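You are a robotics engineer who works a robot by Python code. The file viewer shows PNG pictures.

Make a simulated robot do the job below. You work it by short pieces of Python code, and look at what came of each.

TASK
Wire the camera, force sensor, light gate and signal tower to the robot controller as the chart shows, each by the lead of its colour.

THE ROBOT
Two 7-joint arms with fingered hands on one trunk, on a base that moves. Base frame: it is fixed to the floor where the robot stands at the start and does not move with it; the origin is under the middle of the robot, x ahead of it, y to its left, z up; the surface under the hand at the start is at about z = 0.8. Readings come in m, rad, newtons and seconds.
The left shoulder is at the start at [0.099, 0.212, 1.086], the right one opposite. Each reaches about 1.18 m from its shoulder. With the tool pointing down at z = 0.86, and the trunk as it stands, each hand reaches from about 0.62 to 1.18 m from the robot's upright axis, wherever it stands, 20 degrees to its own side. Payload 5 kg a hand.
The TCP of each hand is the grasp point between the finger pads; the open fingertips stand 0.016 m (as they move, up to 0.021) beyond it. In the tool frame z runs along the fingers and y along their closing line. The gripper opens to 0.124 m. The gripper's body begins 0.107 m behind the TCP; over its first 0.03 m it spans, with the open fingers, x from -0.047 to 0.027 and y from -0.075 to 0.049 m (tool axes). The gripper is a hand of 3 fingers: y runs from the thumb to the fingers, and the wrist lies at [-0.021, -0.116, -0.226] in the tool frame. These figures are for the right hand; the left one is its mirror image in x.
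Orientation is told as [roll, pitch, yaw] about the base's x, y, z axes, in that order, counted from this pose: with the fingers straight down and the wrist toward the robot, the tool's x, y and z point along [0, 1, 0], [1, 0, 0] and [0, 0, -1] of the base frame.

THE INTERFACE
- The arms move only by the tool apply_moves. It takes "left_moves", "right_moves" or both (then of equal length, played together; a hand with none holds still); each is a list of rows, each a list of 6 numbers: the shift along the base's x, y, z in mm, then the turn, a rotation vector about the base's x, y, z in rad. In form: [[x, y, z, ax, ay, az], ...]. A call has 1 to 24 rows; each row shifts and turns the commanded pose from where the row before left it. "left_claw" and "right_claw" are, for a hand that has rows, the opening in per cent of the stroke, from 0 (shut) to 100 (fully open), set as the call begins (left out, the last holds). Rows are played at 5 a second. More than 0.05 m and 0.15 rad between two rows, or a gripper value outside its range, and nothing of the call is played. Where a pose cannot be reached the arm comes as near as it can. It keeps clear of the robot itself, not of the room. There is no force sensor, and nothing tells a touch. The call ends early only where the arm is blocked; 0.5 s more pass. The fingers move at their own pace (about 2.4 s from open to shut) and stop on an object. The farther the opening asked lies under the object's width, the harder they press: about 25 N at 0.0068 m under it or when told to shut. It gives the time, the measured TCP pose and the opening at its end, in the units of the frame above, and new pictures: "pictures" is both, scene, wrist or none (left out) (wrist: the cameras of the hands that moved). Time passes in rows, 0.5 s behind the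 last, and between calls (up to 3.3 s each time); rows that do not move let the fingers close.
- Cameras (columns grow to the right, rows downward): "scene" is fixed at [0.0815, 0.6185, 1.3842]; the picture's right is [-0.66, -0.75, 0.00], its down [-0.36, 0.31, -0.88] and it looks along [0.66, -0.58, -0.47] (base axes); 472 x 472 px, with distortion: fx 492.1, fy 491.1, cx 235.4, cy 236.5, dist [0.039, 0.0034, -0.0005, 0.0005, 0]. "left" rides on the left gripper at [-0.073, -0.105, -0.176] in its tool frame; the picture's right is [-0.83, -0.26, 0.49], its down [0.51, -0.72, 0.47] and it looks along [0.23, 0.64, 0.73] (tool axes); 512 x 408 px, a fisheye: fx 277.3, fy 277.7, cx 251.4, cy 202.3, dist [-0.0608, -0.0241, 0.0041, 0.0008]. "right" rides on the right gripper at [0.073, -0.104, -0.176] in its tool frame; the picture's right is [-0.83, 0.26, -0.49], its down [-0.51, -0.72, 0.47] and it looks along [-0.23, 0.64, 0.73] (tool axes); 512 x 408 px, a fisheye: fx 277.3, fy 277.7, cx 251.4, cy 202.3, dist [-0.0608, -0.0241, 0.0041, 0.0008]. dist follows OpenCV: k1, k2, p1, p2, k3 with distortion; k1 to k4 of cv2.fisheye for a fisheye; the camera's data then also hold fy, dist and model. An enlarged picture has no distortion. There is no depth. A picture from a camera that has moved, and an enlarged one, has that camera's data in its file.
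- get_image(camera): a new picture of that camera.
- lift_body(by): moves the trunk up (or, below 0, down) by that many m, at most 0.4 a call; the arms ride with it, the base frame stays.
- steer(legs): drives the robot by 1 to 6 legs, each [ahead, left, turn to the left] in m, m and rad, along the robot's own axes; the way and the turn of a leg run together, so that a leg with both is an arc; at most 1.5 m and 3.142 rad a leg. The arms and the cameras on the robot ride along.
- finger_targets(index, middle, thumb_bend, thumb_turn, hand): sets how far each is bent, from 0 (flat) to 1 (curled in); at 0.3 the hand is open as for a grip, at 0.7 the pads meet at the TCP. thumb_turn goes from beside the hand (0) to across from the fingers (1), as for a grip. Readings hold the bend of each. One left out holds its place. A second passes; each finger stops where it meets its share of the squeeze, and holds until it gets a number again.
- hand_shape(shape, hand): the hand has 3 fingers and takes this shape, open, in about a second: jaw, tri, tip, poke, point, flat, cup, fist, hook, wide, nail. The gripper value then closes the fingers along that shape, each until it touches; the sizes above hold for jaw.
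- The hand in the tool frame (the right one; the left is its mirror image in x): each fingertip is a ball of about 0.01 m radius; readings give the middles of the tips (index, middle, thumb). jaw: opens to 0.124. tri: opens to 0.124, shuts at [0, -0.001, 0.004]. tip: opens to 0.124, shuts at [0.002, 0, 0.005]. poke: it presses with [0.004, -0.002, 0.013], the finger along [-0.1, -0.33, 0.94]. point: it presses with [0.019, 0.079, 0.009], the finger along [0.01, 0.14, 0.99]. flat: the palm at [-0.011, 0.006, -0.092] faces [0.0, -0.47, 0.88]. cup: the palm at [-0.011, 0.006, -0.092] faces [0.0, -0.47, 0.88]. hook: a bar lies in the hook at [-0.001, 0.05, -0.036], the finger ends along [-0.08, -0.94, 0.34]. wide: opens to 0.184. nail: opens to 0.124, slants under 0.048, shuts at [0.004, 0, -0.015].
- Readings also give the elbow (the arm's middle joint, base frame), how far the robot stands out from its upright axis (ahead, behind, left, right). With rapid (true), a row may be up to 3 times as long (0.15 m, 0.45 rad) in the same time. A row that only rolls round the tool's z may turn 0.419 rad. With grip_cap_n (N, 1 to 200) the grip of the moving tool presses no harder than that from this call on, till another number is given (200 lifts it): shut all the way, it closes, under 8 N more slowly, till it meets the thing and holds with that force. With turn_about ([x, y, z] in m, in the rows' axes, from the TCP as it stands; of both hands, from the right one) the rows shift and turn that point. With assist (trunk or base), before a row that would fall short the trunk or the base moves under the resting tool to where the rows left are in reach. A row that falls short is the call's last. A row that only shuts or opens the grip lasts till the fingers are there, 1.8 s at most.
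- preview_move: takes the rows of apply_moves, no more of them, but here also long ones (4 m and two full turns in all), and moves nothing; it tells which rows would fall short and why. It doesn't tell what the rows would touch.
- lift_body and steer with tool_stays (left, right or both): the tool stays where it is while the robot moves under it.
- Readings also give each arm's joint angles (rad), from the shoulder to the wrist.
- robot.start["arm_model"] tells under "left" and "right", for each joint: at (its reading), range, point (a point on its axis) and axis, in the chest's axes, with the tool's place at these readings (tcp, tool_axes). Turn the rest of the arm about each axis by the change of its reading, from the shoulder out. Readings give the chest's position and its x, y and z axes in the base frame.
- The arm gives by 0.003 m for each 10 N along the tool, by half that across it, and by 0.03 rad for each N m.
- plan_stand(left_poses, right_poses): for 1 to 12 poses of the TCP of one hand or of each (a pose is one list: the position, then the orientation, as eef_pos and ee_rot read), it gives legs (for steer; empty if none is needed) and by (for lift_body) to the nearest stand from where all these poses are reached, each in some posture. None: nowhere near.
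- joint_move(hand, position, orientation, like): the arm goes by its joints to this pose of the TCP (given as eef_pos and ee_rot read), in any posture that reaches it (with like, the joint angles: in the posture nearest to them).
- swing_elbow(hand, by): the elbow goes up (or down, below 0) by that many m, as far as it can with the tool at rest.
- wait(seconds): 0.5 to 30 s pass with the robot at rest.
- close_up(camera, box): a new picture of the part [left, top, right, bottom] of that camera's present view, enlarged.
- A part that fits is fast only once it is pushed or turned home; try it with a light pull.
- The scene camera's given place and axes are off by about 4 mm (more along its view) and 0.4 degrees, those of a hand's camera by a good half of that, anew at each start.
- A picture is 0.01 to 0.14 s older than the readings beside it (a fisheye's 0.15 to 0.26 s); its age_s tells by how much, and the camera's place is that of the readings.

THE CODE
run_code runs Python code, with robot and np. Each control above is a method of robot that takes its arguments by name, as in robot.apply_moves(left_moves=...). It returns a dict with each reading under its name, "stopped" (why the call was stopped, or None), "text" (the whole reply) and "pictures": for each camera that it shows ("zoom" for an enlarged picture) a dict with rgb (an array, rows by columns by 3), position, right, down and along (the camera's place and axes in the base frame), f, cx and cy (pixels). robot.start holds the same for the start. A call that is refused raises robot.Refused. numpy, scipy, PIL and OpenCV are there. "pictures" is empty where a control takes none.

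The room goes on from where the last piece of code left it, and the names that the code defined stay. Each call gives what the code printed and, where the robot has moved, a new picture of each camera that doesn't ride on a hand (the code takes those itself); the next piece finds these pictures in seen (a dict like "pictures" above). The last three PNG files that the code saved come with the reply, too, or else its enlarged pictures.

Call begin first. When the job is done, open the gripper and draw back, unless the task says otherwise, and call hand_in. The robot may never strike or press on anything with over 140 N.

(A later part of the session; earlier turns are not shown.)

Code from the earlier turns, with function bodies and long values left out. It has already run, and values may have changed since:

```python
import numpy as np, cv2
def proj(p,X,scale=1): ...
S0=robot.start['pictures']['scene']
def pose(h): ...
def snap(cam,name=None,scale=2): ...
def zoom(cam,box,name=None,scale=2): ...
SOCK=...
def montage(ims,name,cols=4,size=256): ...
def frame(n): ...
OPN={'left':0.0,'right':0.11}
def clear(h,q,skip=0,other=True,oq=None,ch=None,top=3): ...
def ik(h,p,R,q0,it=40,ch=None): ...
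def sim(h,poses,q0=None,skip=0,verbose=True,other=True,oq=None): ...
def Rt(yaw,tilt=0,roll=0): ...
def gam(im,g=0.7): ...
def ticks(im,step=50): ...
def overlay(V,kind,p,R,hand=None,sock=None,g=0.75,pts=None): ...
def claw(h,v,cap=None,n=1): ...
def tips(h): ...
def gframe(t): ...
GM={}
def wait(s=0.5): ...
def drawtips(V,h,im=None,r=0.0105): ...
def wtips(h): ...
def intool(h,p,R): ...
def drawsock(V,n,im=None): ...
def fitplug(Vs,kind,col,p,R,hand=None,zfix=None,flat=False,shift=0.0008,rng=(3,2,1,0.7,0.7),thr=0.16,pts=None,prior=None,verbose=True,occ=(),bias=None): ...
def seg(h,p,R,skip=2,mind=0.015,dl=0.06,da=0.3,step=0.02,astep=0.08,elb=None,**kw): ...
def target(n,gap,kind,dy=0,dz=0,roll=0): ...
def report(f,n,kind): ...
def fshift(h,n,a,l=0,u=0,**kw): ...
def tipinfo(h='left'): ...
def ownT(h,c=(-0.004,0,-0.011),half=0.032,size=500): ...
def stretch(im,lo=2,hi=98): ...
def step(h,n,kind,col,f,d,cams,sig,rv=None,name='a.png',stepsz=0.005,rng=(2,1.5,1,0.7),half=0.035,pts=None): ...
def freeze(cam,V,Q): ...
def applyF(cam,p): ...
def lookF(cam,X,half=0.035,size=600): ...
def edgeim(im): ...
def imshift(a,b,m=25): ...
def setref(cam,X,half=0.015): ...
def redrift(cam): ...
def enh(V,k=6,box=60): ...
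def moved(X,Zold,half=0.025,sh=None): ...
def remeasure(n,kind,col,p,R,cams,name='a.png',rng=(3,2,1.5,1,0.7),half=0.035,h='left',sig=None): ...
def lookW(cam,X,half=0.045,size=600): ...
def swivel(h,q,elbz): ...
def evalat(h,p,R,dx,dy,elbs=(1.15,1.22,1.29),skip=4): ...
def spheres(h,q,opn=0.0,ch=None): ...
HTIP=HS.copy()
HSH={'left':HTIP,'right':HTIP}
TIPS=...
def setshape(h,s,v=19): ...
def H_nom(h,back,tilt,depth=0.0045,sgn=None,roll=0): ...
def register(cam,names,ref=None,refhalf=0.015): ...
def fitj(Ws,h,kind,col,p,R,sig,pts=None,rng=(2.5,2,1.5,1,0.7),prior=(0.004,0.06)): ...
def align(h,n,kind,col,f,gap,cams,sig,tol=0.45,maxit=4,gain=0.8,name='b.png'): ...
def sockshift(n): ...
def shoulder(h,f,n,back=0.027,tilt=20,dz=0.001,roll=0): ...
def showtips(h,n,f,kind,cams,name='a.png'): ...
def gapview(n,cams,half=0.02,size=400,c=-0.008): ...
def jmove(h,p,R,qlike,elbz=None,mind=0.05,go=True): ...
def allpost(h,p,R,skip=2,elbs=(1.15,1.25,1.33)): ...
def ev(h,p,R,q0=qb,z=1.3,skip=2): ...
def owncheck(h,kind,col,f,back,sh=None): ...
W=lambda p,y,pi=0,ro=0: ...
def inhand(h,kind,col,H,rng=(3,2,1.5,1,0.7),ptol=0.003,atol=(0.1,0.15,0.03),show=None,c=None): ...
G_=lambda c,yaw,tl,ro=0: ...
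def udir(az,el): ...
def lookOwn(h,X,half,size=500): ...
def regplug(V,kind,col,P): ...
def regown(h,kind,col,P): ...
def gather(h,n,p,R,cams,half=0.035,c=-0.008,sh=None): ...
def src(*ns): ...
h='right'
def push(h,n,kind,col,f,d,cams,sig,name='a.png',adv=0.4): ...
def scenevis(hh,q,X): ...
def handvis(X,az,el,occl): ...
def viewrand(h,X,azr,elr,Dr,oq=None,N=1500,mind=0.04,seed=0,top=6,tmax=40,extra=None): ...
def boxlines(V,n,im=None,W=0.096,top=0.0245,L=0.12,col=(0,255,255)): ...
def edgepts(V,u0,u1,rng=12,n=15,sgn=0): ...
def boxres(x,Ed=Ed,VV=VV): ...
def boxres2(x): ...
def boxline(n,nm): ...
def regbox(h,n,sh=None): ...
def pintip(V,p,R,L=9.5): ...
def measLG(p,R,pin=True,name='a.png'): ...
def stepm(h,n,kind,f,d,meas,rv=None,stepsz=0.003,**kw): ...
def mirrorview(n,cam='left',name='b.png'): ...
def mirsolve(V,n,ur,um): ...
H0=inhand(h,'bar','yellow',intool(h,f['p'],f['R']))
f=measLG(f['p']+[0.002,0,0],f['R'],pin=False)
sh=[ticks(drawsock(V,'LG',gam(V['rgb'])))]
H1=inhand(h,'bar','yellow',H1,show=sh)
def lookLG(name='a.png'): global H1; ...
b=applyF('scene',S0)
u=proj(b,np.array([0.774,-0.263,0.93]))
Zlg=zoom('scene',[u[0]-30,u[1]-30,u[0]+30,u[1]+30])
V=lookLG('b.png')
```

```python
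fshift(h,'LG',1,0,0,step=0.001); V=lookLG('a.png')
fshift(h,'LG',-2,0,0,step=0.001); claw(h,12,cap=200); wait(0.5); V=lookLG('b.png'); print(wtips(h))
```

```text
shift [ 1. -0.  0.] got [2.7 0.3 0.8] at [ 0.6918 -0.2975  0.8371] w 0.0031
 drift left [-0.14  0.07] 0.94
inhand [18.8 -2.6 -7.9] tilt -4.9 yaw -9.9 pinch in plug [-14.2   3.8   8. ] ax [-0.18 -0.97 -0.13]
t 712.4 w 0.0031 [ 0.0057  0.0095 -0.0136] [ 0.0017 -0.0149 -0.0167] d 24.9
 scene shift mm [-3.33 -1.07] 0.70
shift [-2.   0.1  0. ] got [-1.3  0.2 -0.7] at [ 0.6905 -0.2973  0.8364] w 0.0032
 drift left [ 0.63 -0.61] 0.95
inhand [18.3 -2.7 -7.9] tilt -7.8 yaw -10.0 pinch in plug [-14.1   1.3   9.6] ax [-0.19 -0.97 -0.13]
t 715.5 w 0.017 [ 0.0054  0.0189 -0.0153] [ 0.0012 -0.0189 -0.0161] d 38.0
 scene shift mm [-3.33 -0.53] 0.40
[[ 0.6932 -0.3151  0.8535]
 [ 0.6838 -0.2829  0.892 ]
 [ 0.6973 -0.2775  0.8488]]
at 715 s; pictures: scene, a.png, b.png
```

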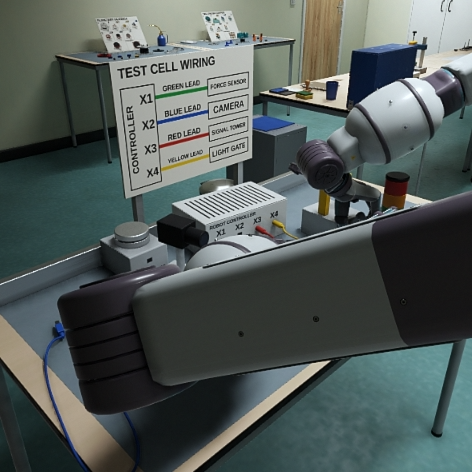

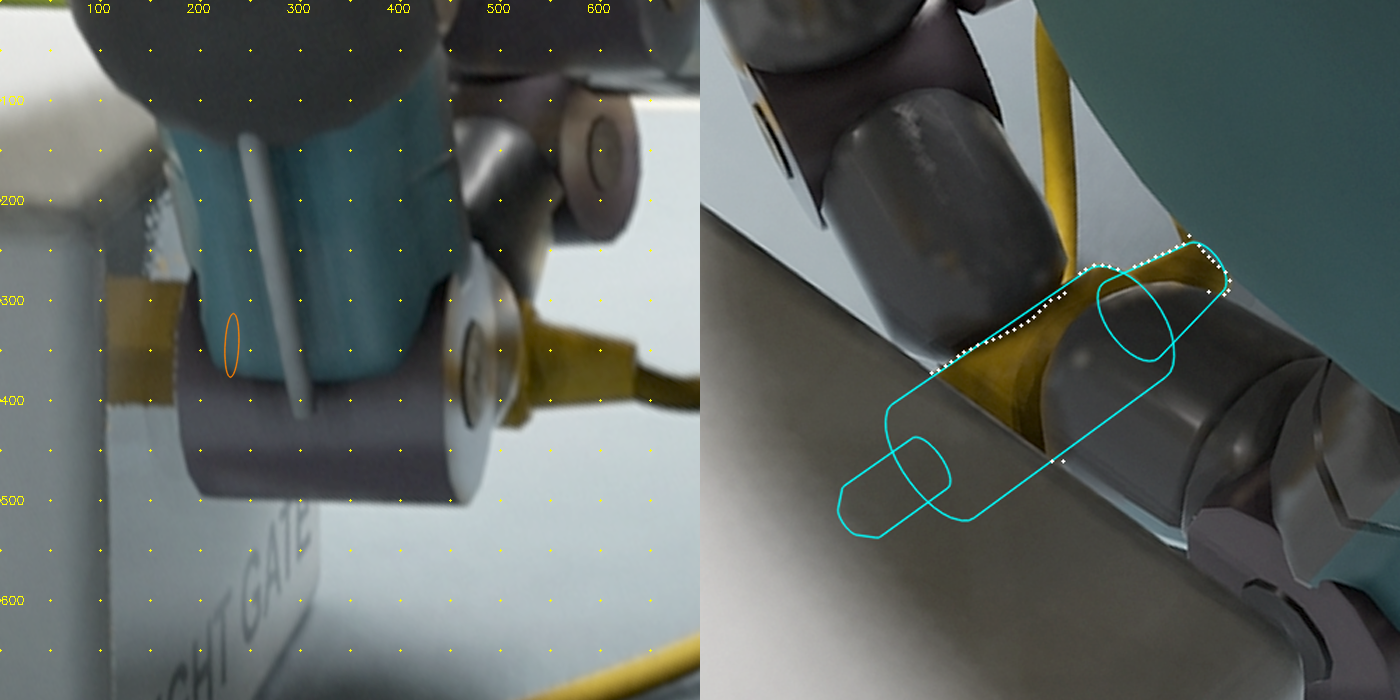

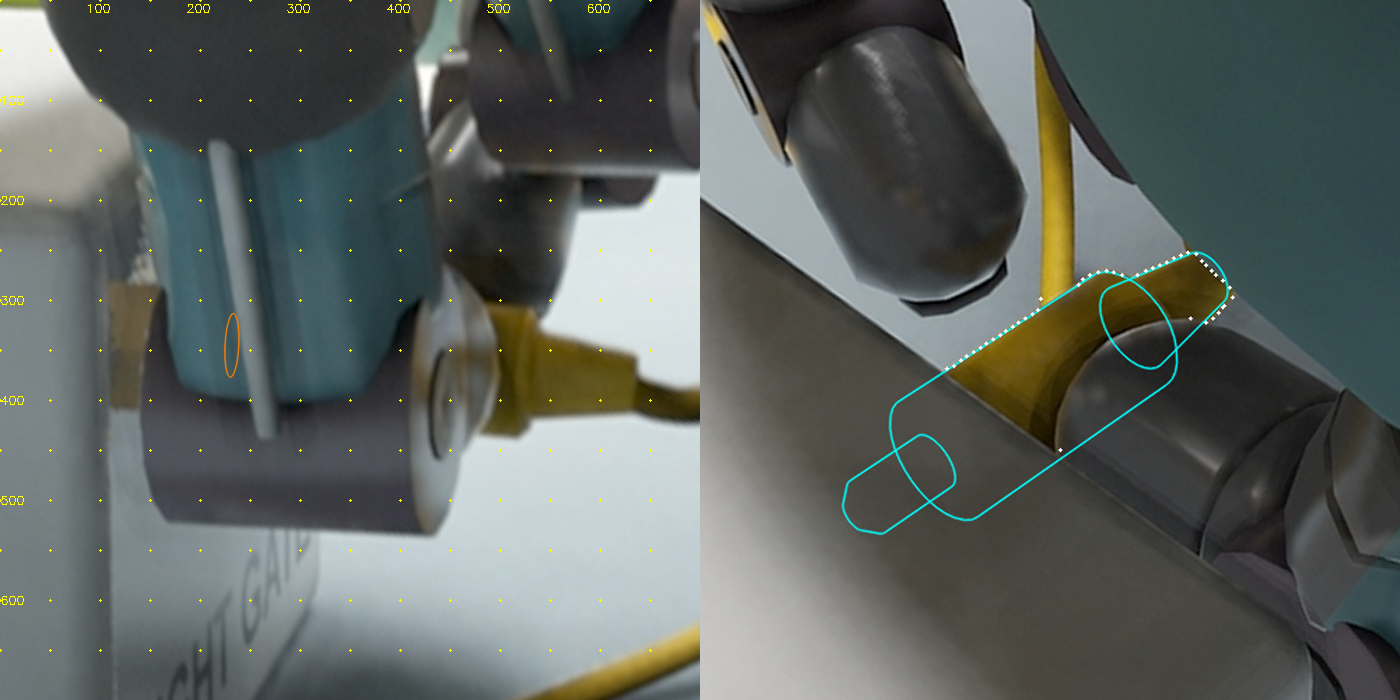

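```python
OPN[h]=0.005
fshift(h,'LG',-4,0,4,step=0.002); fshift(h,'LG',-1,0,14,step=0.004)
p,R=pose(h); seg(h,p+[0,0,0.03],R,skip=2,mind=0.002,step=0.01)
seg(h,p+[0.005,-0.02,0.13],R,skip=0,mind=0.002,step=0.02,elb=1.32); wait(0.5)
redrift('left'); V=lookF('left',np.array(SOCK['LG'])+[-0.015,0,0],0.035,600); W=lookW(h,np.array(SOCK['LG'])+[-0.015,0,0],0.04)
f=fitplug([V,W],'bar','yellow',*target('LG',-0.0045,'bar'),shift=np.repeat([0.00015,0.003],2),prior=(0.002,0.1),rng=(4,3,2,1,0.7)); f['e'],f['a']=report(f,'LG','bar'); montage([drawsock(V,'LG',f['ims'][0]),f['ims'][1]],'a.png',2,600)
moved(np.array([0.774,-0.263,0.95]),Zlg,half=0.02); snap(h,'b.png');0
```

```text
shift [-4.   0.1  4. ] got [-4.2 -1.7  4.2] at [ 0.6867 -0.2994  0.84  ] w 0.017
shift [-1.  0. 14.] got [-0.1  2.  13.3] at [ 0.6866 -0.2974  0.8533] w 0.017
right [ 0.6871 -0.2969  0.8837] [  -2.2   -8.4 -102.3] w 0.017 q [1.997, 0.613, -2.082, 1.632, -1.787, 1.848, -0.333] elb [0.4656, -0.46, 1.2982] t 719.9
  clear [(0.021, 'lg', 'hand3'), (0.022, 'tower', 'hand9')]
right [ 0.6925 -0.3182  0.984 ] [  -2.1   -8.3 -102.4] w 0.017 q [2.166, 0.663, -2.105, 1.691, -1.707, 1.908, -0.4] elb [0.451, -0.4822, 1.3624] t 721.8
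  clear [(0.058, 'lgp', 'hand3'), (0.06, 'tower', 'hand5')]
 drift left [0.03 0.06] 0.73
fit [ 0.7116 -0.2978  0.8445] [-2.5  2.1 -0. ] n [127, 90] med 0.05 offs [[-0.0, 0.0], [2.1, 0.6]] bias [-0.06  0.1 ]
tip rel socket [ahead,left,up] mm [4.87 0.46 0.31] yaw,pitch,roll [-0.3  2.1 -0. ]
 scene shift mm [-0.09  1.24] 0.05
at 722 s; pictures: scene, a.png, b.png
```

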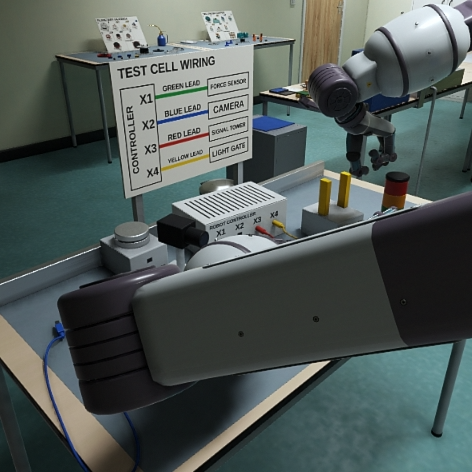

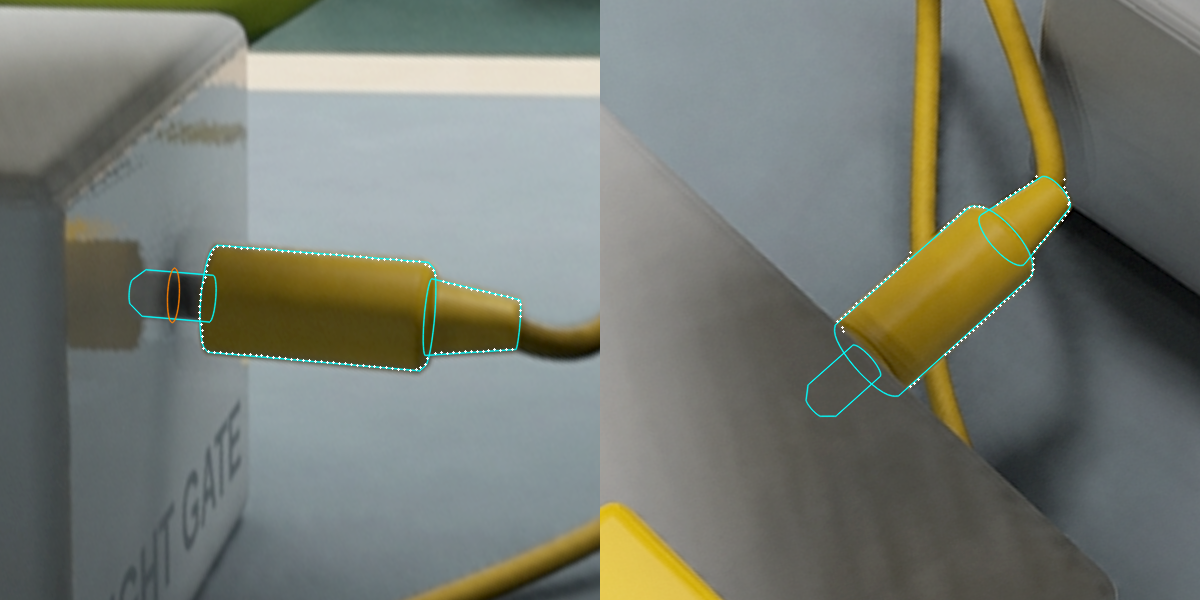

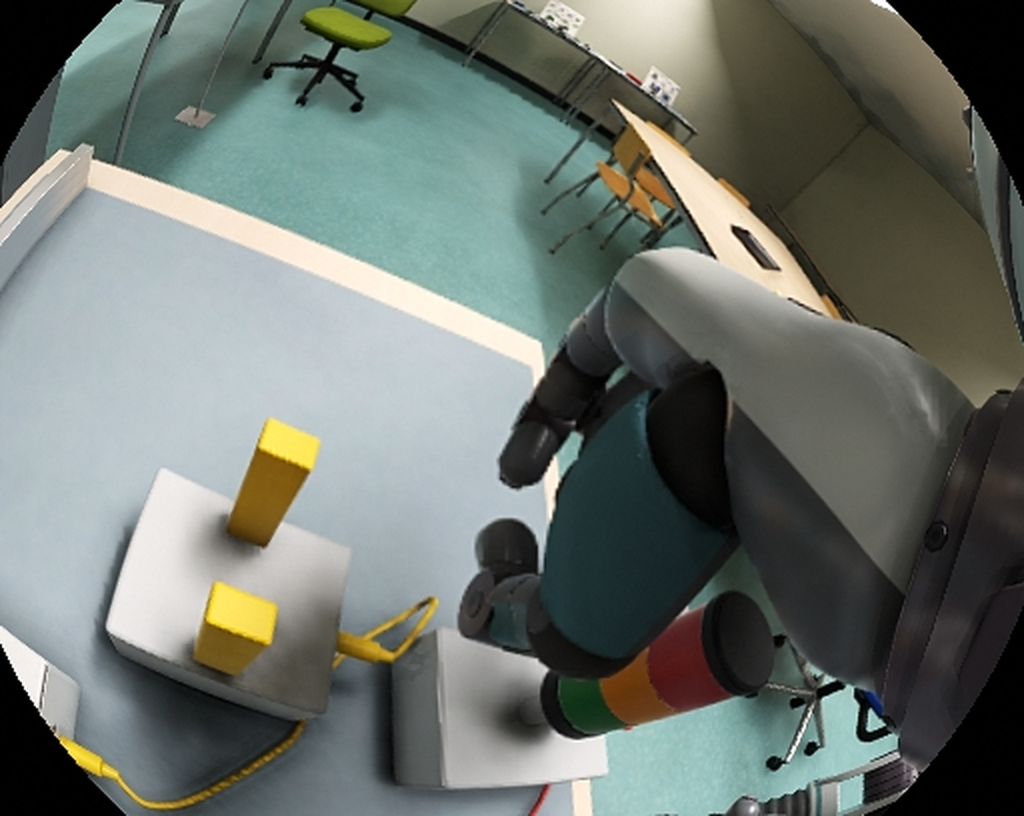

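```python
YLG=dict(p=f['p'].copy(),R=f['R'].copy())
p,R=pose(h); seg(h,[0.72,-0.42,1.08],Rt(-80),skip=0,mind=0.03,elb=1.3)
setshape(h,'tip',0); tipinfo(h)
F=frame('LG'); rear=np.array(SOCK['LG'])+F@[0.12,0,0.004]
def steadypose(h,X,yaw,tilt,gap,n,roll=0):
    t=tips(h); m=(t[0]+t[2])/2; R=Rt(yaw,tilt,roll); return X+frame(n)[:,0]*(0.01+gap)-R@m,R
for yaw in (60,75,90):
    for tilt in (10,20):
        p,R=steadypose(h,rear,yaw,tilt,0,'LG'); print(yaw,tilt); allpost(h,p,R,skip=2,elbs=(1.15,1.25))
```

```text
right [ 0.7192 -0.421   1.0795] [ -0.5   0.  -80.3] w 0.017 q [2.108, 0.995, -1.772, 1.789, -2.033, 1.861, -1.016] elb [0.3417, -0.597, 1.3356] t 729.4
  clear [(0.135, 'tower', 'hand3'), (0.139, 'lgp', 'hand3')]
t 735.9 w 0.083 [0.0008 0.0566 0.007 ] [ 0.0001 -0.0339  0.0043] d 90.5
60 10
    [ 1.51  0.73 -1.25  0.99  1.92 -1.13 -0.96] elb 1.15 [(-0.008, 'lg', 'hand3'), (0.024, 'lgp', 'hand7'), (0.047, 'ctrl', 'hand4')]
    [ 1.85  0.72 -1.97  0.99  2.52 -0.91 -1.15] elb 1.25 [(-0.008, 'lg', 'hand3'), (0.024, 'lgp', 'hand7'), (0.047, 'ctrl', 'hand4')]
    [ 1.51  0.73 -1.25  0.99 -1.22  1.13  2.18] elb 1.15 [(-0.008, 'lg', 'hand3'), (0.024, 'lgp', 'hand7'), (0.047, 'ctrl', 'hand4')]
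    [ 1.85  0.72 -1.99  0.99 -0.61  0.91  1.99] elb 1.25 [(-0.008, 'lg', 'hand3'), (0.024, 'lgp', 'hand7'), (0.047, 'ctrl', 'hand4')]
60 20
    [ 1.55  0.63 -1.26  0.74  2.04 -1.31 -1.02] elb 1.15 [(-0.009, 'lg', 'hand3'), (0.033, 'lgp', 'hand3'), (0.051, 'ctrl', 'hand4')]
    [ 1.86  0.59 -2.17  0.74  2.84 -1.12 -1.25] elb 1.24 [(-0.009, 'lg', 'hand3'), (0.033, 'lgp', 'hand3'), (0.051, 'ctrl', 'hand4')]
    [ 1.54  0.63 -1.25  0.74 -1.11  1.31  2.13] elb 1.15 [(-0.009, 'lg', 'hand3'), (0.033, 'lgp', 'hand3'), (0.051, 'ctrl', 'hand4')]
    [ 1.88  0.58 -2.24  0.74 -0.23  1.12  1.87] elb 1.25 [(-0.009, 'lg', 'hand3'), (0.033, 'lgp', 'hand3'), (0.051, 'ctrl', 'hand4')]
75 10
    [ 1.54  0.62 -1.22  0.78  1.94 -1.35 -1.25] elb 1.15 [(-0.005, 'lg', 'hand3'), (0.038, 'lgp', 'hand7'), (0.043, 'ctrl', 'hand4')]
    [ 1.87  0.6  -2.11  0.78  2.7  -1.14 -1.46] elb 1.25 [(-0.005, 'lg', 'hand3'), (0.038, 'lgp', 'hand7'), (0.043, 'ctrl', 'hand4')]
    [ 1.54  0.62 -1.22  0.78 -1.2   1.35  1.89] elb 1.15 [(-0.005, 'lg', 'hand3'), (0.038, 'lgp', 'hand7'), (0.043, 'ctrl', 'hand4')]
    [ 1.87  0.6  -2.11  0.78 -0.44  1.14  1.68] elb 1.25 [(-0.005, 'lg', 'hand3'), (0.038, 'lgp', 'hand7'), (0.043, 'ctrl', 'hand4')]
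75 20
    [ 1.56  0.4  -0.94  0.36  1.7  -1.62 -1.35] elb 1.15 [(-0.002, 'lg', 'hand3'), (0.044, 'lgp', 'hand3'), (0.045, 'ctrl', 'hand4')]
    [ 1.77  0.41 -2.16  0.36  2.84 -1.47 -1.47] elb 1.20 [(-0.002, 'lg', 'hand3'), (0.044, 'lgp', 'hand3'), (0.045, 'ctrl', 'hand4')]
    [ 1.56  0.4  -0.93  0.36 -1.45  1.62  1.8 ] elb 1.15 [(-0.002, 'lg', 'hand3'), (0.044, 'lgp', 'hand3'), (0.045, 'ctrl', 'hand4')]
    [ 1.82  0.36 -2.55  0.36  0.08  1.46  1.6 ] elb 1.21 [(-0.002, 'lg', 'hand3'), (0.044, 'lgp', 'hand3'), (0.045, 'ctrl', 'hand4')]
90 10
    [ 1.56  0.46 -1.07  0.52  1.78 -1.6  -1.55] elb 1.15 [(-0.001, 'lg', 'hand2'), (0.041, 'ctrl', 'hand4'), (0.046, 'lgp', 'hand2')]
    [ 1.85  0.44 -2.25  0.52  2.84 -1.39 -1.74] elb 1.23 [(-0.001, 'lg', 'hand2'), (0.041, 'ctrl', 'hand4'), (0.047, 'lgp', 'hand2')]
    [ 1.56  0.46 -1.07  0.52 -1.37  1.6   1.59] elb 1.15 [(-0.001, 'lg', 'hand2'), (0.041, 'ctrl', 'hand4'), (0.046, 'lgp', 'hand2')]
    [ 1.9   0.39 -2.55  0.52 -0.02  1.38  1.33] elb 1.25 [(-0.001, 'lg', 'hand2'), (0.041, 'ctrl', 'hand4'), (0.046, 'lgp', 'hand2')]
90 20
at 736 s; pictures: scene
```

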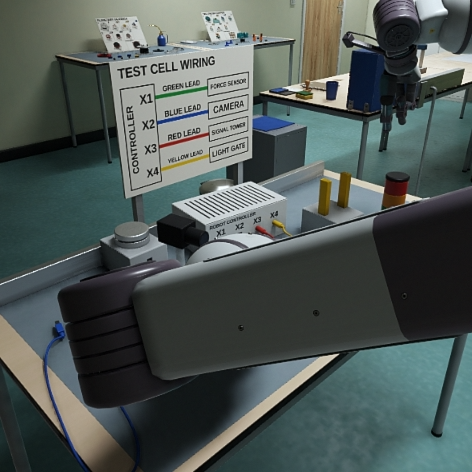

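```python
claw(h,0,cap=200); wait(1.0); tipinfo(h); OPN[h]=0
rear=np.array(SOCK['LG'])+F@[0.12,0,0.011]
pR,RR=steadypose(h,rear,80,10,0,'LG'); allpost(h,pR,RR,skip=0,elbs=(1.18,))
jmove(h,pR+[-0.02,-0.08,0.22],RR,[1.54,0.62,-1.22,0.78,1.94,-1.35,-1.25],elbz=1.25,go=False)
jmove(h,pR+[-0.02,-0.08,0.22],RR,[1.54,0.62,-1.22,0.78,-1.2,1.35,1.89],elbz=1.25,go=False)
```

```text
t 739.9 w 0.019 [0.0023 0.0245 0.0056] [ 0.0002 -0.0136  0.0042] d 38.2
    [ 1.65  0.59 -1.46  0.72  2.13 -1.35 -1.37] elb 1.18 [(-0.002, 'lg', 'hand1'), (0.037, 'ctrl', 'hand4'), (0.043, 'lgp', 'hand7')]
    [ 1.65  0.59 -1.46  0.72 -1.01  1.35  1.77] elb 1.18 [(-0.002, 'lg', 'hand1'), (0.037, 'ctrl', 'hand4'), (0.043, 'lgp', 'hand7')]
err 0.0001 [ 1.78  0.75 -1.19  0.87  1.97 -1.65 -1.18] worst (0.065, 'chart', 'hand4') range [ 0.7199 -0.5183  1.0615] [ 1.0758 -0.1421  1.39  ]
err 0.0001 [ 1.78  0.75 -1.19  0.87 -1.17  1.65  1.96] worst (0.112, 'lgp', 'hand0') range [ 0.7199 -0.4301  1.077 ] [ 0.8289 -0.389   1.0903]
at 740 s; pictures: scene
```

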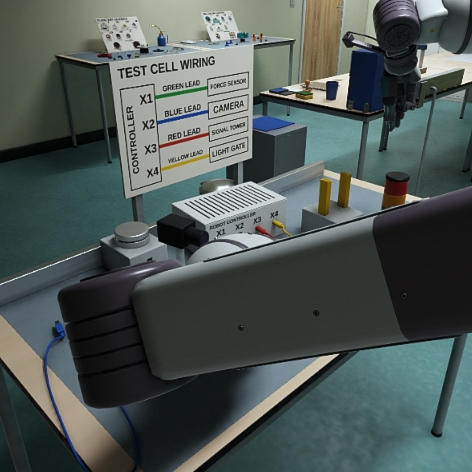

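```python
jmove(h,pR+[-0.02,-0.08,0.22],RR,[1.54,0.62,-1.22,0.78,-1.2,1.35,1.89],elbz=1.25); wait(0.5); tipinfo(h)
pR,RR=steadypose(h,rear,80,10,0.012,'LG')
seg(h,pR+[0,-0.01,0.08],RR,skip=0,mind=0.02); seg(h,pR,RR,skip=0,mind=0.006,step=0.012); wait(0.5)
V=lookF('scene',rear,0.04,600); W=lookOwn(h,rear,0.04,600); montage([ticks(drawtips(V,h,boxlines(V,'LG',W=0.097,top=0.0255),r=0.01)) if 'poses' in V else ticks(boxlines(V,'LG',W=0.097,top=0.0255)),ticks(boxlines(W,'LG',W=0.097,top=0.0255))],'a.png',2,600); print(wtips(h),rear); snap(h,'b.png');0
```

```text
err 0.0001 [ 1.78  0.75 -1.19  0.87 -1.17  1.65  1.96] worst (0.112, 'lgp', 'hand0') range [ 0.7199 -0.4301  1.077 ] [ 0.8289 -0.389   1.0903]
right [ 0.8272 -0.3879  1.0802] [10.3 -0.1 79.9] w 0.0 q [1.791, 0.749, -1.197, 0.864, -1.162, 1.656, 1.957] elb [0.4238, -0.5127, 1.2524] t 745.2
t 745.7 w 0.0 [0.0043 0.0085 0.0049] [-0.0016 -0.0051  0.0023] d 15.1
right [ 0.8599 -0.3179  0.9386] [10.   0.2 79.9] w 0.0 q [1.66, 0.597, -1.223, 0.737, -1.201, 1.496, 1.864] elb [0.4536, -0.4524, 1.1919] t 748.8
  clear [(0.057, 'lg', 'hand0'), (0.057, 'lgp', 'hand3')]
right [ 0.8599 -0.3049  0.8576] [ 9.9  0.2 79.9] w 0.0 q [1.59, 0.527, -1.227, 0.621, -1.208, 1.436, 1.768] elb [0.461, -0.4253, 1.1577] t 751.2
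  clear [(0.012, 'lg', 'hand1'), (0.032, 'ctrl', 'hand4')]
[[ 0.8565 -0.2957  0.8536]
 [ 0.883  -0.3123  0.9258]
 [ 0.8603 -0.3101  0.8552]] [ 0.8361 -0.303   0.8555]
at 752 s; pictures: scene, a.png, b.png
```

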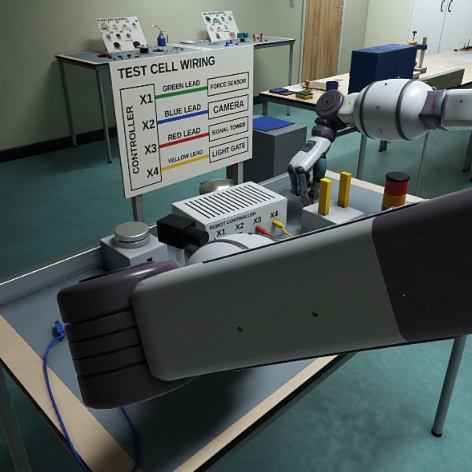

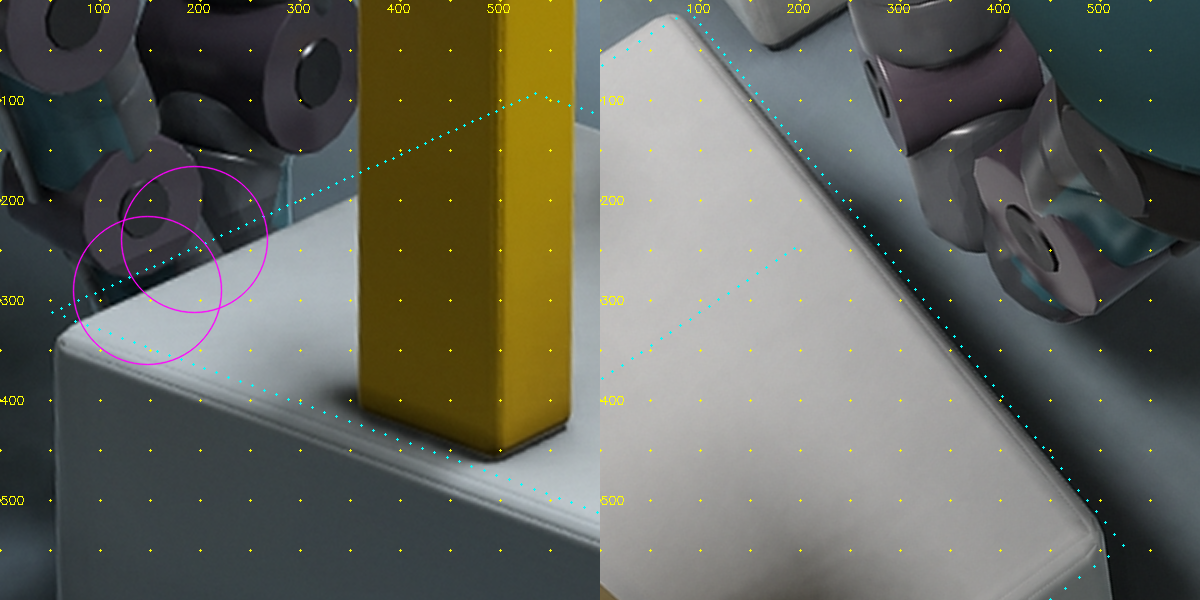

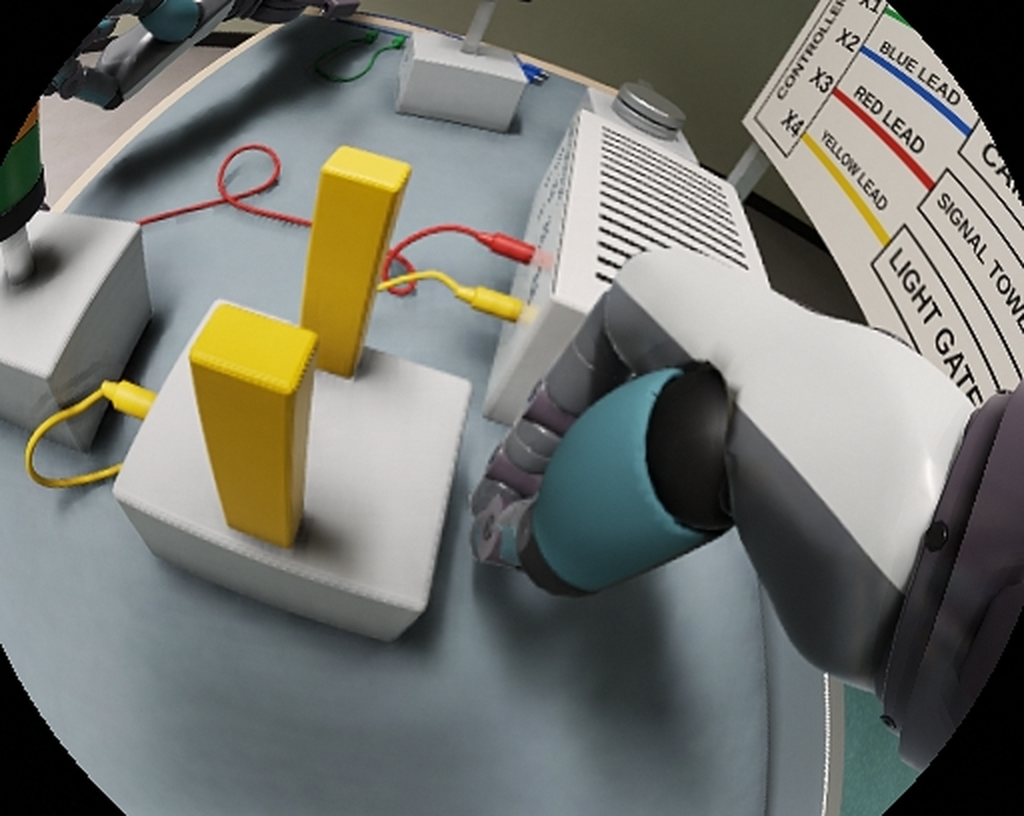

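```python
def zs(X,r=25):
    u=proj(applyF('scene',S0),np.array(X,float)); return zoom('scene',[u[0]-r,u[1]-r,u[0]+r,u[1]+r])
XP=np.array([0.766,-0.253,0.872]); Zlg=zs(XP)
V0=ownT(h,c=(0.035,-0.045,-0.012),half=0.02,size=300)['rgb']
for d in (8,2,2,2):
    fshift(h,'LG',-d,step=0.002); V1=ownT(h,c=(0.035,-0.045,-0.012),half=0.02,size=300)['rgb']
    redrift('left'); moved(XP,Zlg,half=0.012); 
    if d==2: print('own',imshift(V0,V1)); 
    V0=V1
W=lookOwn(h,rear,0.04,600); montage([V0,W['rgb']],'a.png',2,600)
```

```text
shift [-8.   0.3  0. ] got [-8.1 -1.3  0.6] at [ 0.8519 -0.3062  0.8583] w 0.0
 drift left [ 0.39 -0.97] 0.99
 scene shift mm [-0. -0.] 0.97
shift [-2.   0.1  0. ] got [-2.7  2.1 -0.8] at [ 0.8492 -0.3041  0.8575] w 0.0
 drift left [-0.   -0.06] 0.99
 scene shift mm [-0. -0.] 0.97
own (array([0.3126, 0.9625], dtype=float32), 0.6178839206695557)
shift [-2.   0.1  0. ] got [-1.4  0.   0.5] at [ 0.8478 -0.3041  0.858 ] w 0.0
 drift left [ 0.19 -0.17] 0.99
 scene shift mm [-0. -0.] 0.97
own (array([0.0465, 0.6359], dtype=float32), 0.5484057068824768)
shift [-2.   0.1  0. ] got [ 0.8 -0.7 -0.3] at [ 0.8486 -0.3048  0.8577] w 0.0
 drift left [ 0.07 -0.12] 0.99
 scene shift mm [0. 0.] 0.97
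own (array([0.2761, 0.9096], dtype=float32), 0.6638851165771484)
at 756 s; pictures: scene, a.png
```

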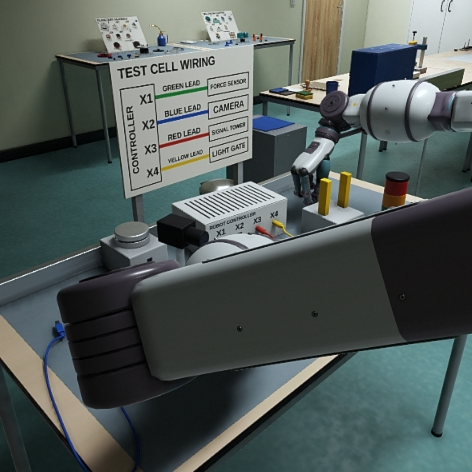

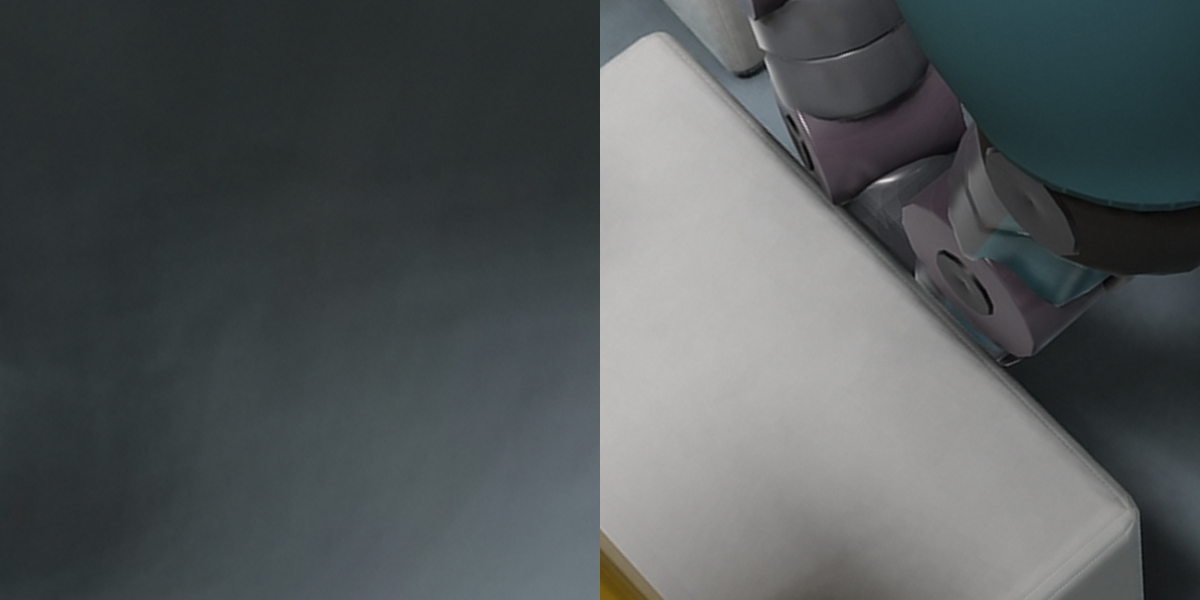

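```python
p,R=pose('left'); seg('left',p+[-0.02,0.03,0.06],R,skip=0,mind=0.04); seg('left',p+[-0.02,0.10,0.19],R,skip=0,mind=0.04)
h='left'; claw(h,20,cap=200); OPN[h]=0.013; HSH[h]=HTIP; GM[h]=gframe(TIPS['tip']); tipinfo(h)
for tilt,roll in ((0,0),(4,0),(-3,0),(2,6)):
    p,R=shoulder(h,YLG,'LG',tilt=tilt,roll=roll); print(tilt,roll)
    for ql in ([1.3,0.2,-1.0,1.2,1.5,-1.2,0.0],[1.3,0.2,-1.0,1.2,-1.6,1.2,3.0]):
        q,e=ik(h,p,R,ql,it=100); q=swivel(h,q,1.15); print('  ',round(e,4),q.round(2),clear(h,q,2,top=4))
```

```text
left [ 0.5113 -0.1386  1.0344] [ 150.3   50.  -132.5] w 0.0045 q [1.524, 0.721, -1.696, 1.902, -0.136, 0.684, -1.653] elb [0.4032, 0.5015, 1.1358] t 758.0
  clear [(0.077, 'camhead', 'hand13'), (0.103, 'tower', 'hand0')]
left [ 0.5124 -0.0714  1.1638] [ 150.3   50.2 -132.7] w 0.0045 q [1.73, 0.904, -1.681, 2.065, -0.077, 0.733, -1.501] elb [0.3721, 0.5673, 1.2232] t 761.1
  clear [(0.104, 'camhead', 'hand13'), (0.173, 'campost', 'hand13')]
t 762.0 w 0.0236 [-0.0018  0.0218  0.0053] [-0.0006 -0.0228  0.0035] d 44.7
0 0
   0.0 [ 1.64  0.09 -1.62  1.26  1.63 -0.77 -0.52] [(0.012, 'lg', 'hand2'), (0.015, 'st', 'hand3'), (0.031, 'lgp', 'hand9'), (0.035, 'tower', 'hand13')]
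   0.0 [ 1.64  0.09 -1.62  1.26 -1.51  0.77  2.62] [(0.012, 'lg', 'hand2'), (0.015, 'st', 'hand3'), (0.031, 'lgp', 'hand9'), (0.035, 'tower', 'hand13')]
4 0
   0.0 [ 1.64  0.11 -1.63  1.31  1.53 -0.73 -0.46] [(0.013, 'st', 'hand3'), (0.014, 'lg', 'hand2'), (0.027, 'tower', 'hand11'), (0.04, 'lgp', 'hand9')]
   0.0 [ 1.64  0.11 -1.63  1.31 -1.62  0.73  2.68] [(0.013, 'st', 'hand3'), (0.014, 'lg', 'hand2'), (0.027, 'tower', 'hand11'), (0.04, 'lgp', 'hand9')]
-3 0
   0.0 [ 1.64  0.08 -1.61  1.21  1.7  -0.8  -0.56] [(0.011, 'lg', 'hand2'), (0.016, 'st', 'hand3'), (0.024, 'lgp', 'hand9'), (0.035, 'tower', 'hand13')]
   0.0002 [ 1.64  0.08 -1.61  1.21 -1.44  0.8   2.58] [(0.011, 'lg', 'hand2'), (0.016, 'st', 'hand3'), (0.024, 'lgp', 'hand9'), (0.035, 'tower', 'hand13')]
2 6
   0.0 [ 1.64  0.14 -1.65  1.3   1.7  -0.63 -0.58] [(0.014, 'lg', 'hand2'), (0.014, 'st', 'hand3'), (0.032, 'tower', 'hand9'), (0.035, 'lgp', 'hand9')]
   0.0 [ 1.64  0.14 -1.66  1.3  -1.44  0.63  2.56] [(0.014, 'lg', 'hand2'), (0.014, 'st', 'hand3'), (0.032, 'tower', 'hand9'), (0.035, 'lgp', 'hand9')]
at 762 s; pictures: scene
```

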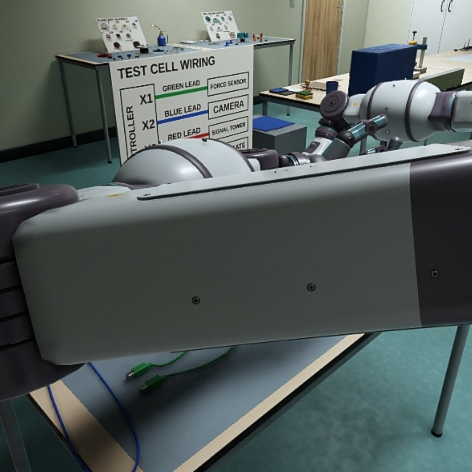

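```python
pS,RS=shoulder(h,YLG,'LG',tilt=2,roll=5)
ok=jmove(h,pS+[-0.01,0.17,0.27],RS,[1.64,0.09,-1.62,1.26,1.63,-0.77,-0.52],elbz=1.25,go=False)
ok=jmove(h,pS+[-0.01,0.17,0.27],RS,[1.64,0.09,-1.62,1.26,-1.51,0.77,2.62],elbz=1.25,go=False)
q,e=ik(h,pS+[-0.01,0.17,0.27],RS,[1.64,0.09,-1.62,1.26,1.63,-0.77,-0.52],it=100); q=swivel(h,q,1.25); sim(h,[(pS+[0,0.03,0.12],RS),(pS+[0,0,0.06],RS),(pS+[0,0,0.012],RS)],q0=q,skip=2);0
```

```text
err 0.0000 [ 1.82  0.49 -1.34  1.7   1.76 -1.01 -0.43] worst (0.084, 'camhead', 'hand13') range [ 0.5121 -0.1268  1.1093] [ 0.8    -0.0704  1.202 ]
err 0.0000 [ 1.82  0.5  -1.34  1.7  -1.38  1.01  2.71] worst (0.079, 'camhead', 'hand13') range [ 0.5121 -0.1268  1.0824] [ 0.6757 -0.0704  1.1645]
[ 0.6857 -0.2668  0.9691] err 0.000 path (0.045, 'tower', 'hand4') end [(0.045, 'tower', 'hand4'), (0.058, 'rightfore4', 'hand8'), (0.07, 'lgp', 'hand2')] q [ 1.69  0.22 -1.47  1.46  1.6  -0.84 -0.44] elb [0.52 0.28 1.18]
[ 0.6857 -0.2968  0.9091] err 0.000 path (0.033, 'tower', 'hand9') end [(0.033, 'tower', 'hand9'), (0.051, 'lg', 'hand3'), (0.051, 'lgp', 'hand5')] q [ 1.63  0.15 -1.5   1.37  1.57 -0.79 -0.49] elb [0.51 0.25 1.15]
[ 0.6857 -0.2968  0.8611] err 0.000 path (0.016, 'st', 'hand3') end [(0.016, 'st', 'hand3'), (0.018, 'lg', 'hand2'), (0.032, 'tower', 'hand9')] q [ 1.57  0.14 -1.52  1.32  1.56 -0.75 -0.54] elb [0.5  0.24 1.12]
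at 762 s; pictures: none, as the robot has not moved
```

```python
ok=jmove(h,pS+[-0.01,0.17,0.27],RS,[1.64,0.09,-1.62,1.26,1.63,-0.77,-0.52],elbz=1.25)
seg(h,pS+[0,0.03,0.14],RS,skip=0,mind=0.025); seg(h,pS+[0,0,0.06],RS,skip=0,mind=0.02,step=0.015); seg(h,pS+[0,0,0.014],RS,skip=2,mind=0.01,step=0.01); wait(0.5)
COL='yellow'
V=ownT(h,c=(0,0,0.010),half=0.04); Hh=intool(h,YLG['p'],YLG['R']); g=fitplug([V],'bar',COL,*Hh,shift=0.00005,prior=(0.002,0.01),rng=(4,3,2,1,0.7),verbose=True); t=tips(h)
print('own: plug minus reading (world mm)',(pose(h)[1]@(g['p']-Hh[0])*1000).round(1),'pinch in plug',(g['R'].T@((t[0]+t[2])/2-g['p'])*1000).round(1))
W=lookW('right',YLG['p']+[-0.022,0,0],0.04); W['tips']={h:tips(h)}; W['poses']={h:pose(h)}
S=lookF('scene',YLG['p']+[-0.022,0,0],0.04)
montage([drawtips(V,h,g['ims'][0],r=0.01),drawtips(W,h,overlay(W,'bar',YLG['p'],YLG['R']),r=0.01),drawtips(S,h,overlay(S,'bar',YLG['p'],YLG['R']),r=0.01)],'a.png',3,500); moved(XP,Zlg,half=0.012)
```

```text
err 0.0000 [ 1.82  0.49 -1.34  1.7   1.76 -1.01 -0.43] worst (0.084, 'camhead', 'hand13') range [ 0.5121 -0.1268  1.1093] [ 0.8    -0.0704  1.202 ]
left [ 0.6761 -0.1272  1.119 ] [  1.6  -8.3 -89.2] w 0.0233 q [1.787, 0.489, -1.293, 1.702, 1.731, -1.045, -0.431] elb [0.4886, 0.4065, 1.2376] t 765.5
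left [ 0.6866 -0.2665  0.9891] [  1.5  -8.  -88.9] w 0.0233 q [1.669, 0.222, -1.395, 1.473, 1.562, -0.909, -0.428] elb [0.5131, 0.2822, 1.1705] t 770.1
  clear [(0.049, 'tower', 'hand2'), (0.054, 'rightfore4', 'hand8')]
left [ 0.6851 -0.2967  0.9097] [  1.5  -8.  -88.9] w 0.0233 q [1.599, 0.154, -1.456, 1.37, 1.531, -0.822, -0.485] elb [0.5058, 0.2493, 1.1328] t 772.3
  clear [(0.034, 'lg', 'hand1'), (0.035, 'tower', 'hand9')]
left [ 0.685  -0.2979  0.8634] [  1.5  -8.1 -88.9] w 0.0233 q [1.539, 0.14, -1.461, 1.325, 1.513, -0.792, -0.538] elb [0.4929, 0.2441, 1.1124] t 773.8
  clear [(0.018, 'st', 'hand3'), (0.02, 'lg', 'hand3')]
fit [ 0.0258 -0.002   0.0183] [   4.    -0.1 -172. ] n [59] med 0.07 offs [[0.0, -0.0]] bias [0.09]
own: plug minus reading (world mm) [-0.3 -0.1  1.2] pinch in plug [-26.8  -1.4  14.3]
 scene shift mm [0.24 1.9 ] 0.03
at 774 s; pictures: scene, a.png
```

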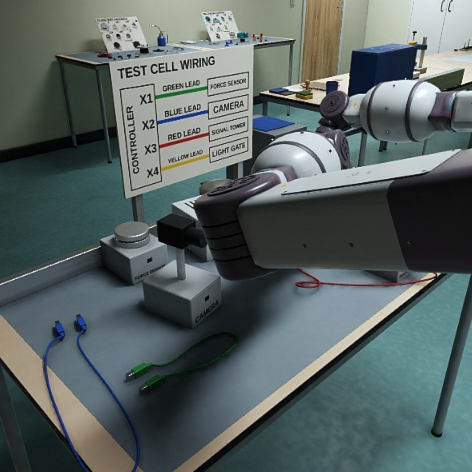

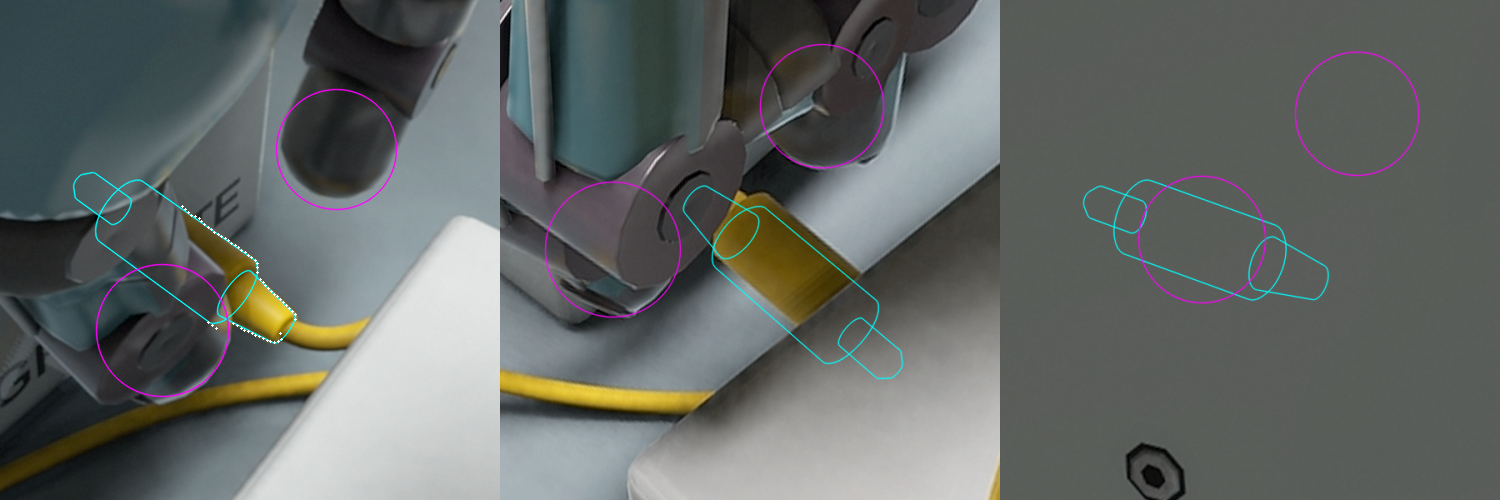

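```python
fshift(h,'LG',0,1.0,-12,step=0.004)
V=ownT(h,c=(0,0,0.004),half=0.04); Hh=intool(h,YLG['p'],YLG['R']); g=fitplug([V],'bar',COL,*Hh,shift=0.00005,prior=(0.002,0.01),rng=(4,3,2,1,0.7),verbose=True); t=tips(h)
print('own: plug minus reading (world mm)',(pose(h)[1]@(g['p']-Hh[0])*1000).round(1),'pinch in plug',(g['R'].T@((t[0]+t[2])/2-g['p'])*1000).round(1))
im0=drawtips(V,h,g['ims'][0],r=0.01)
claw(h,0,cap=25); wait(1.0); tipinfo(h)
def two(name=None):
    A=ownT('left',c=(-0.01,0,0.004),half=0.05,size=600); B=lookW('right',YLG['p']+[-0.015,0,0.01],0.04); return [ticks(A['rgb']),ticks(B['rgb'])]
T0=two(); montage([im0]+T0,'a.png',3,600)
```

```text
shift [  0.   1. -12.] got [ -0.4   2.8 -12.5] at [ 0.6846 -0.2951  0.8509] w 0.0233
fit [0.0273 0.0022 0.0073] [   4.1   -0.3 -172. ] n [67] med 0.09 offs [[-0.0, -0.0]] bias [0.03]
own: plug minus reading (world mm) [0.5 0.2 0.2] pinch in plug [-28.6   1.    3. ]
t 778.3 w 0.0062 [-0.0024  0.0088  0.0042] [ 0.0003 -0.0131  0.0032] d 22.1
at 778 s; pictures: scene, a.png
```

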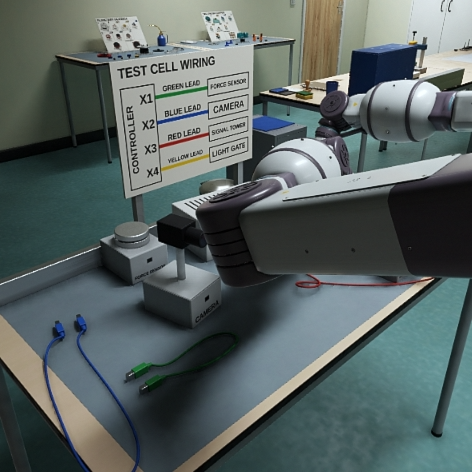

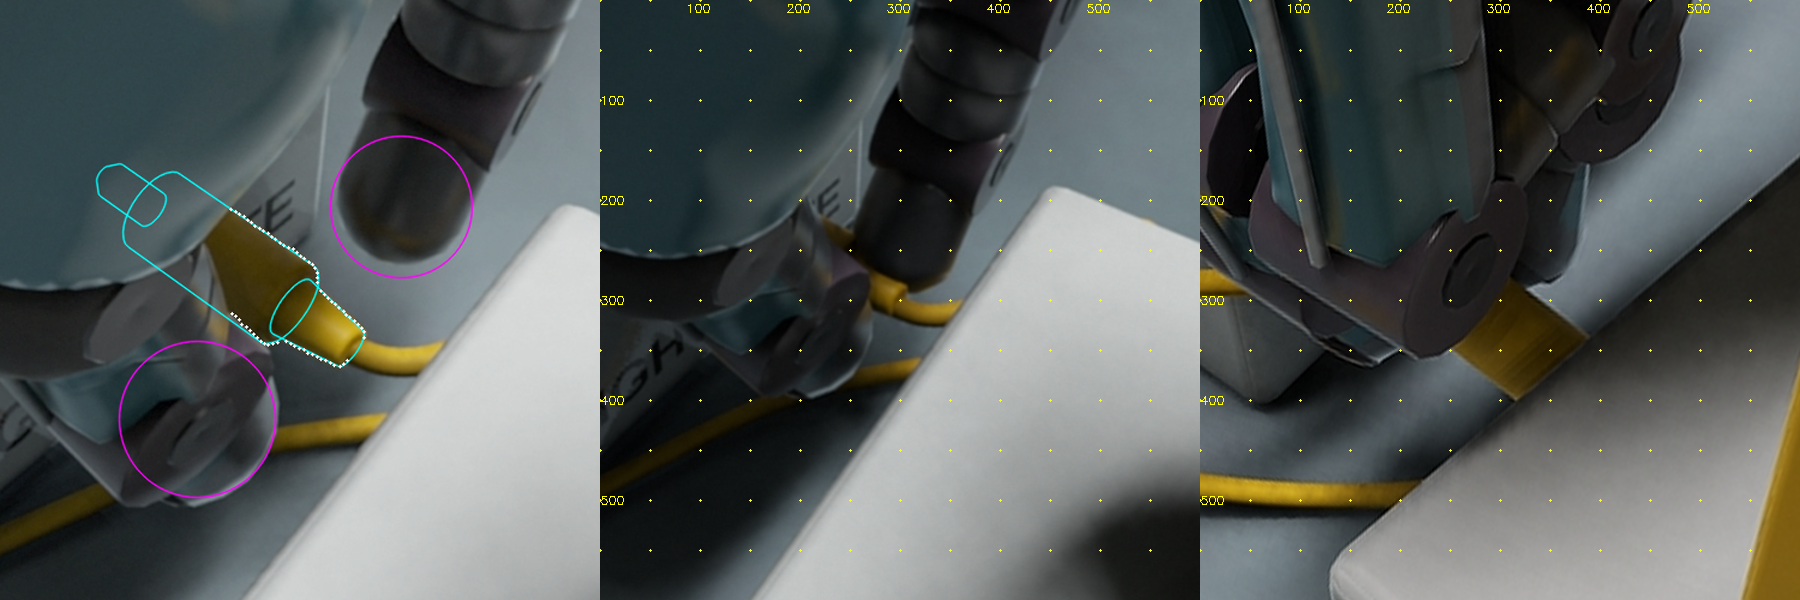

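```python
p0=pose(h)[0]
def kn(T): return cv2.cvtColor(T[1],cv2.COLOR_RGB2GRAY)
def track(Ta,Tb):
    a,b=Ta[1],Tb[1]
    def m(x0,y0,x1,y1):
        r=cv2.matchTemplate(b,a[y0:y1,x0:x1],cv2.TM_CCOEFF_NORMED); _,s,_,l=cv2.minMaxLoc(r); return np.array([l[0]-x0,l[1]-y0])/7.5,round(s,2)
    print(' knuckle mm',*m(205,205,330,340),' box corner',*m(110,500,220,590))
def two(): 
    A=ownT('left',c=(-0.01,0,0.004),half=0.05,size=600); B=lookW('right',YLG['p']+[-0.015,0,0.01],0.04); return [A['rgb'],B['rgb']]
T0=two()
fshift(h,'LG',4,-1,0.5,step=0.002); T1=two(); track(T0,T1); tipinfo(h)
fshift(h,'LG',4,0,0,step=0.002); T2=two(); track(T0,T2); tipinfo(h)
montage([T0[0],T1[0],T2[0],T0[1],T1[1],T2[1]],'a.png',3,500)
```

```text
shift [ 4.  -1.1  0.5] got [ 1.9 -1.2  2.4] at [ 0.6855 -0.2971  0.8524] w 0.0061
 knuckle mm [-1.7333  2.1333] 0.93  box corner [1.2    0.6667] 0.97
t 779.7 w 0.0061 [-0.0024  0.0088  0.0042] [-0.0013 -0.0144  0.003 ] d 23.3
shift [ 4.  -0.1  0. ] got [ 3.7 -0.1  0.6] at [ 0.6892 -0.2972  0.853 ] w 0.0061
 knuckle mm [1.8667 4.6667] 0.9  box corner [1.2    0.5333] 0.93
t 780.8 w 0.0061 [-0.0024  0.0088  0.0042] [-0.0013 -0.0144  0.003 ] d 23.3
at 781 s; pictures: scene, a.png
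```

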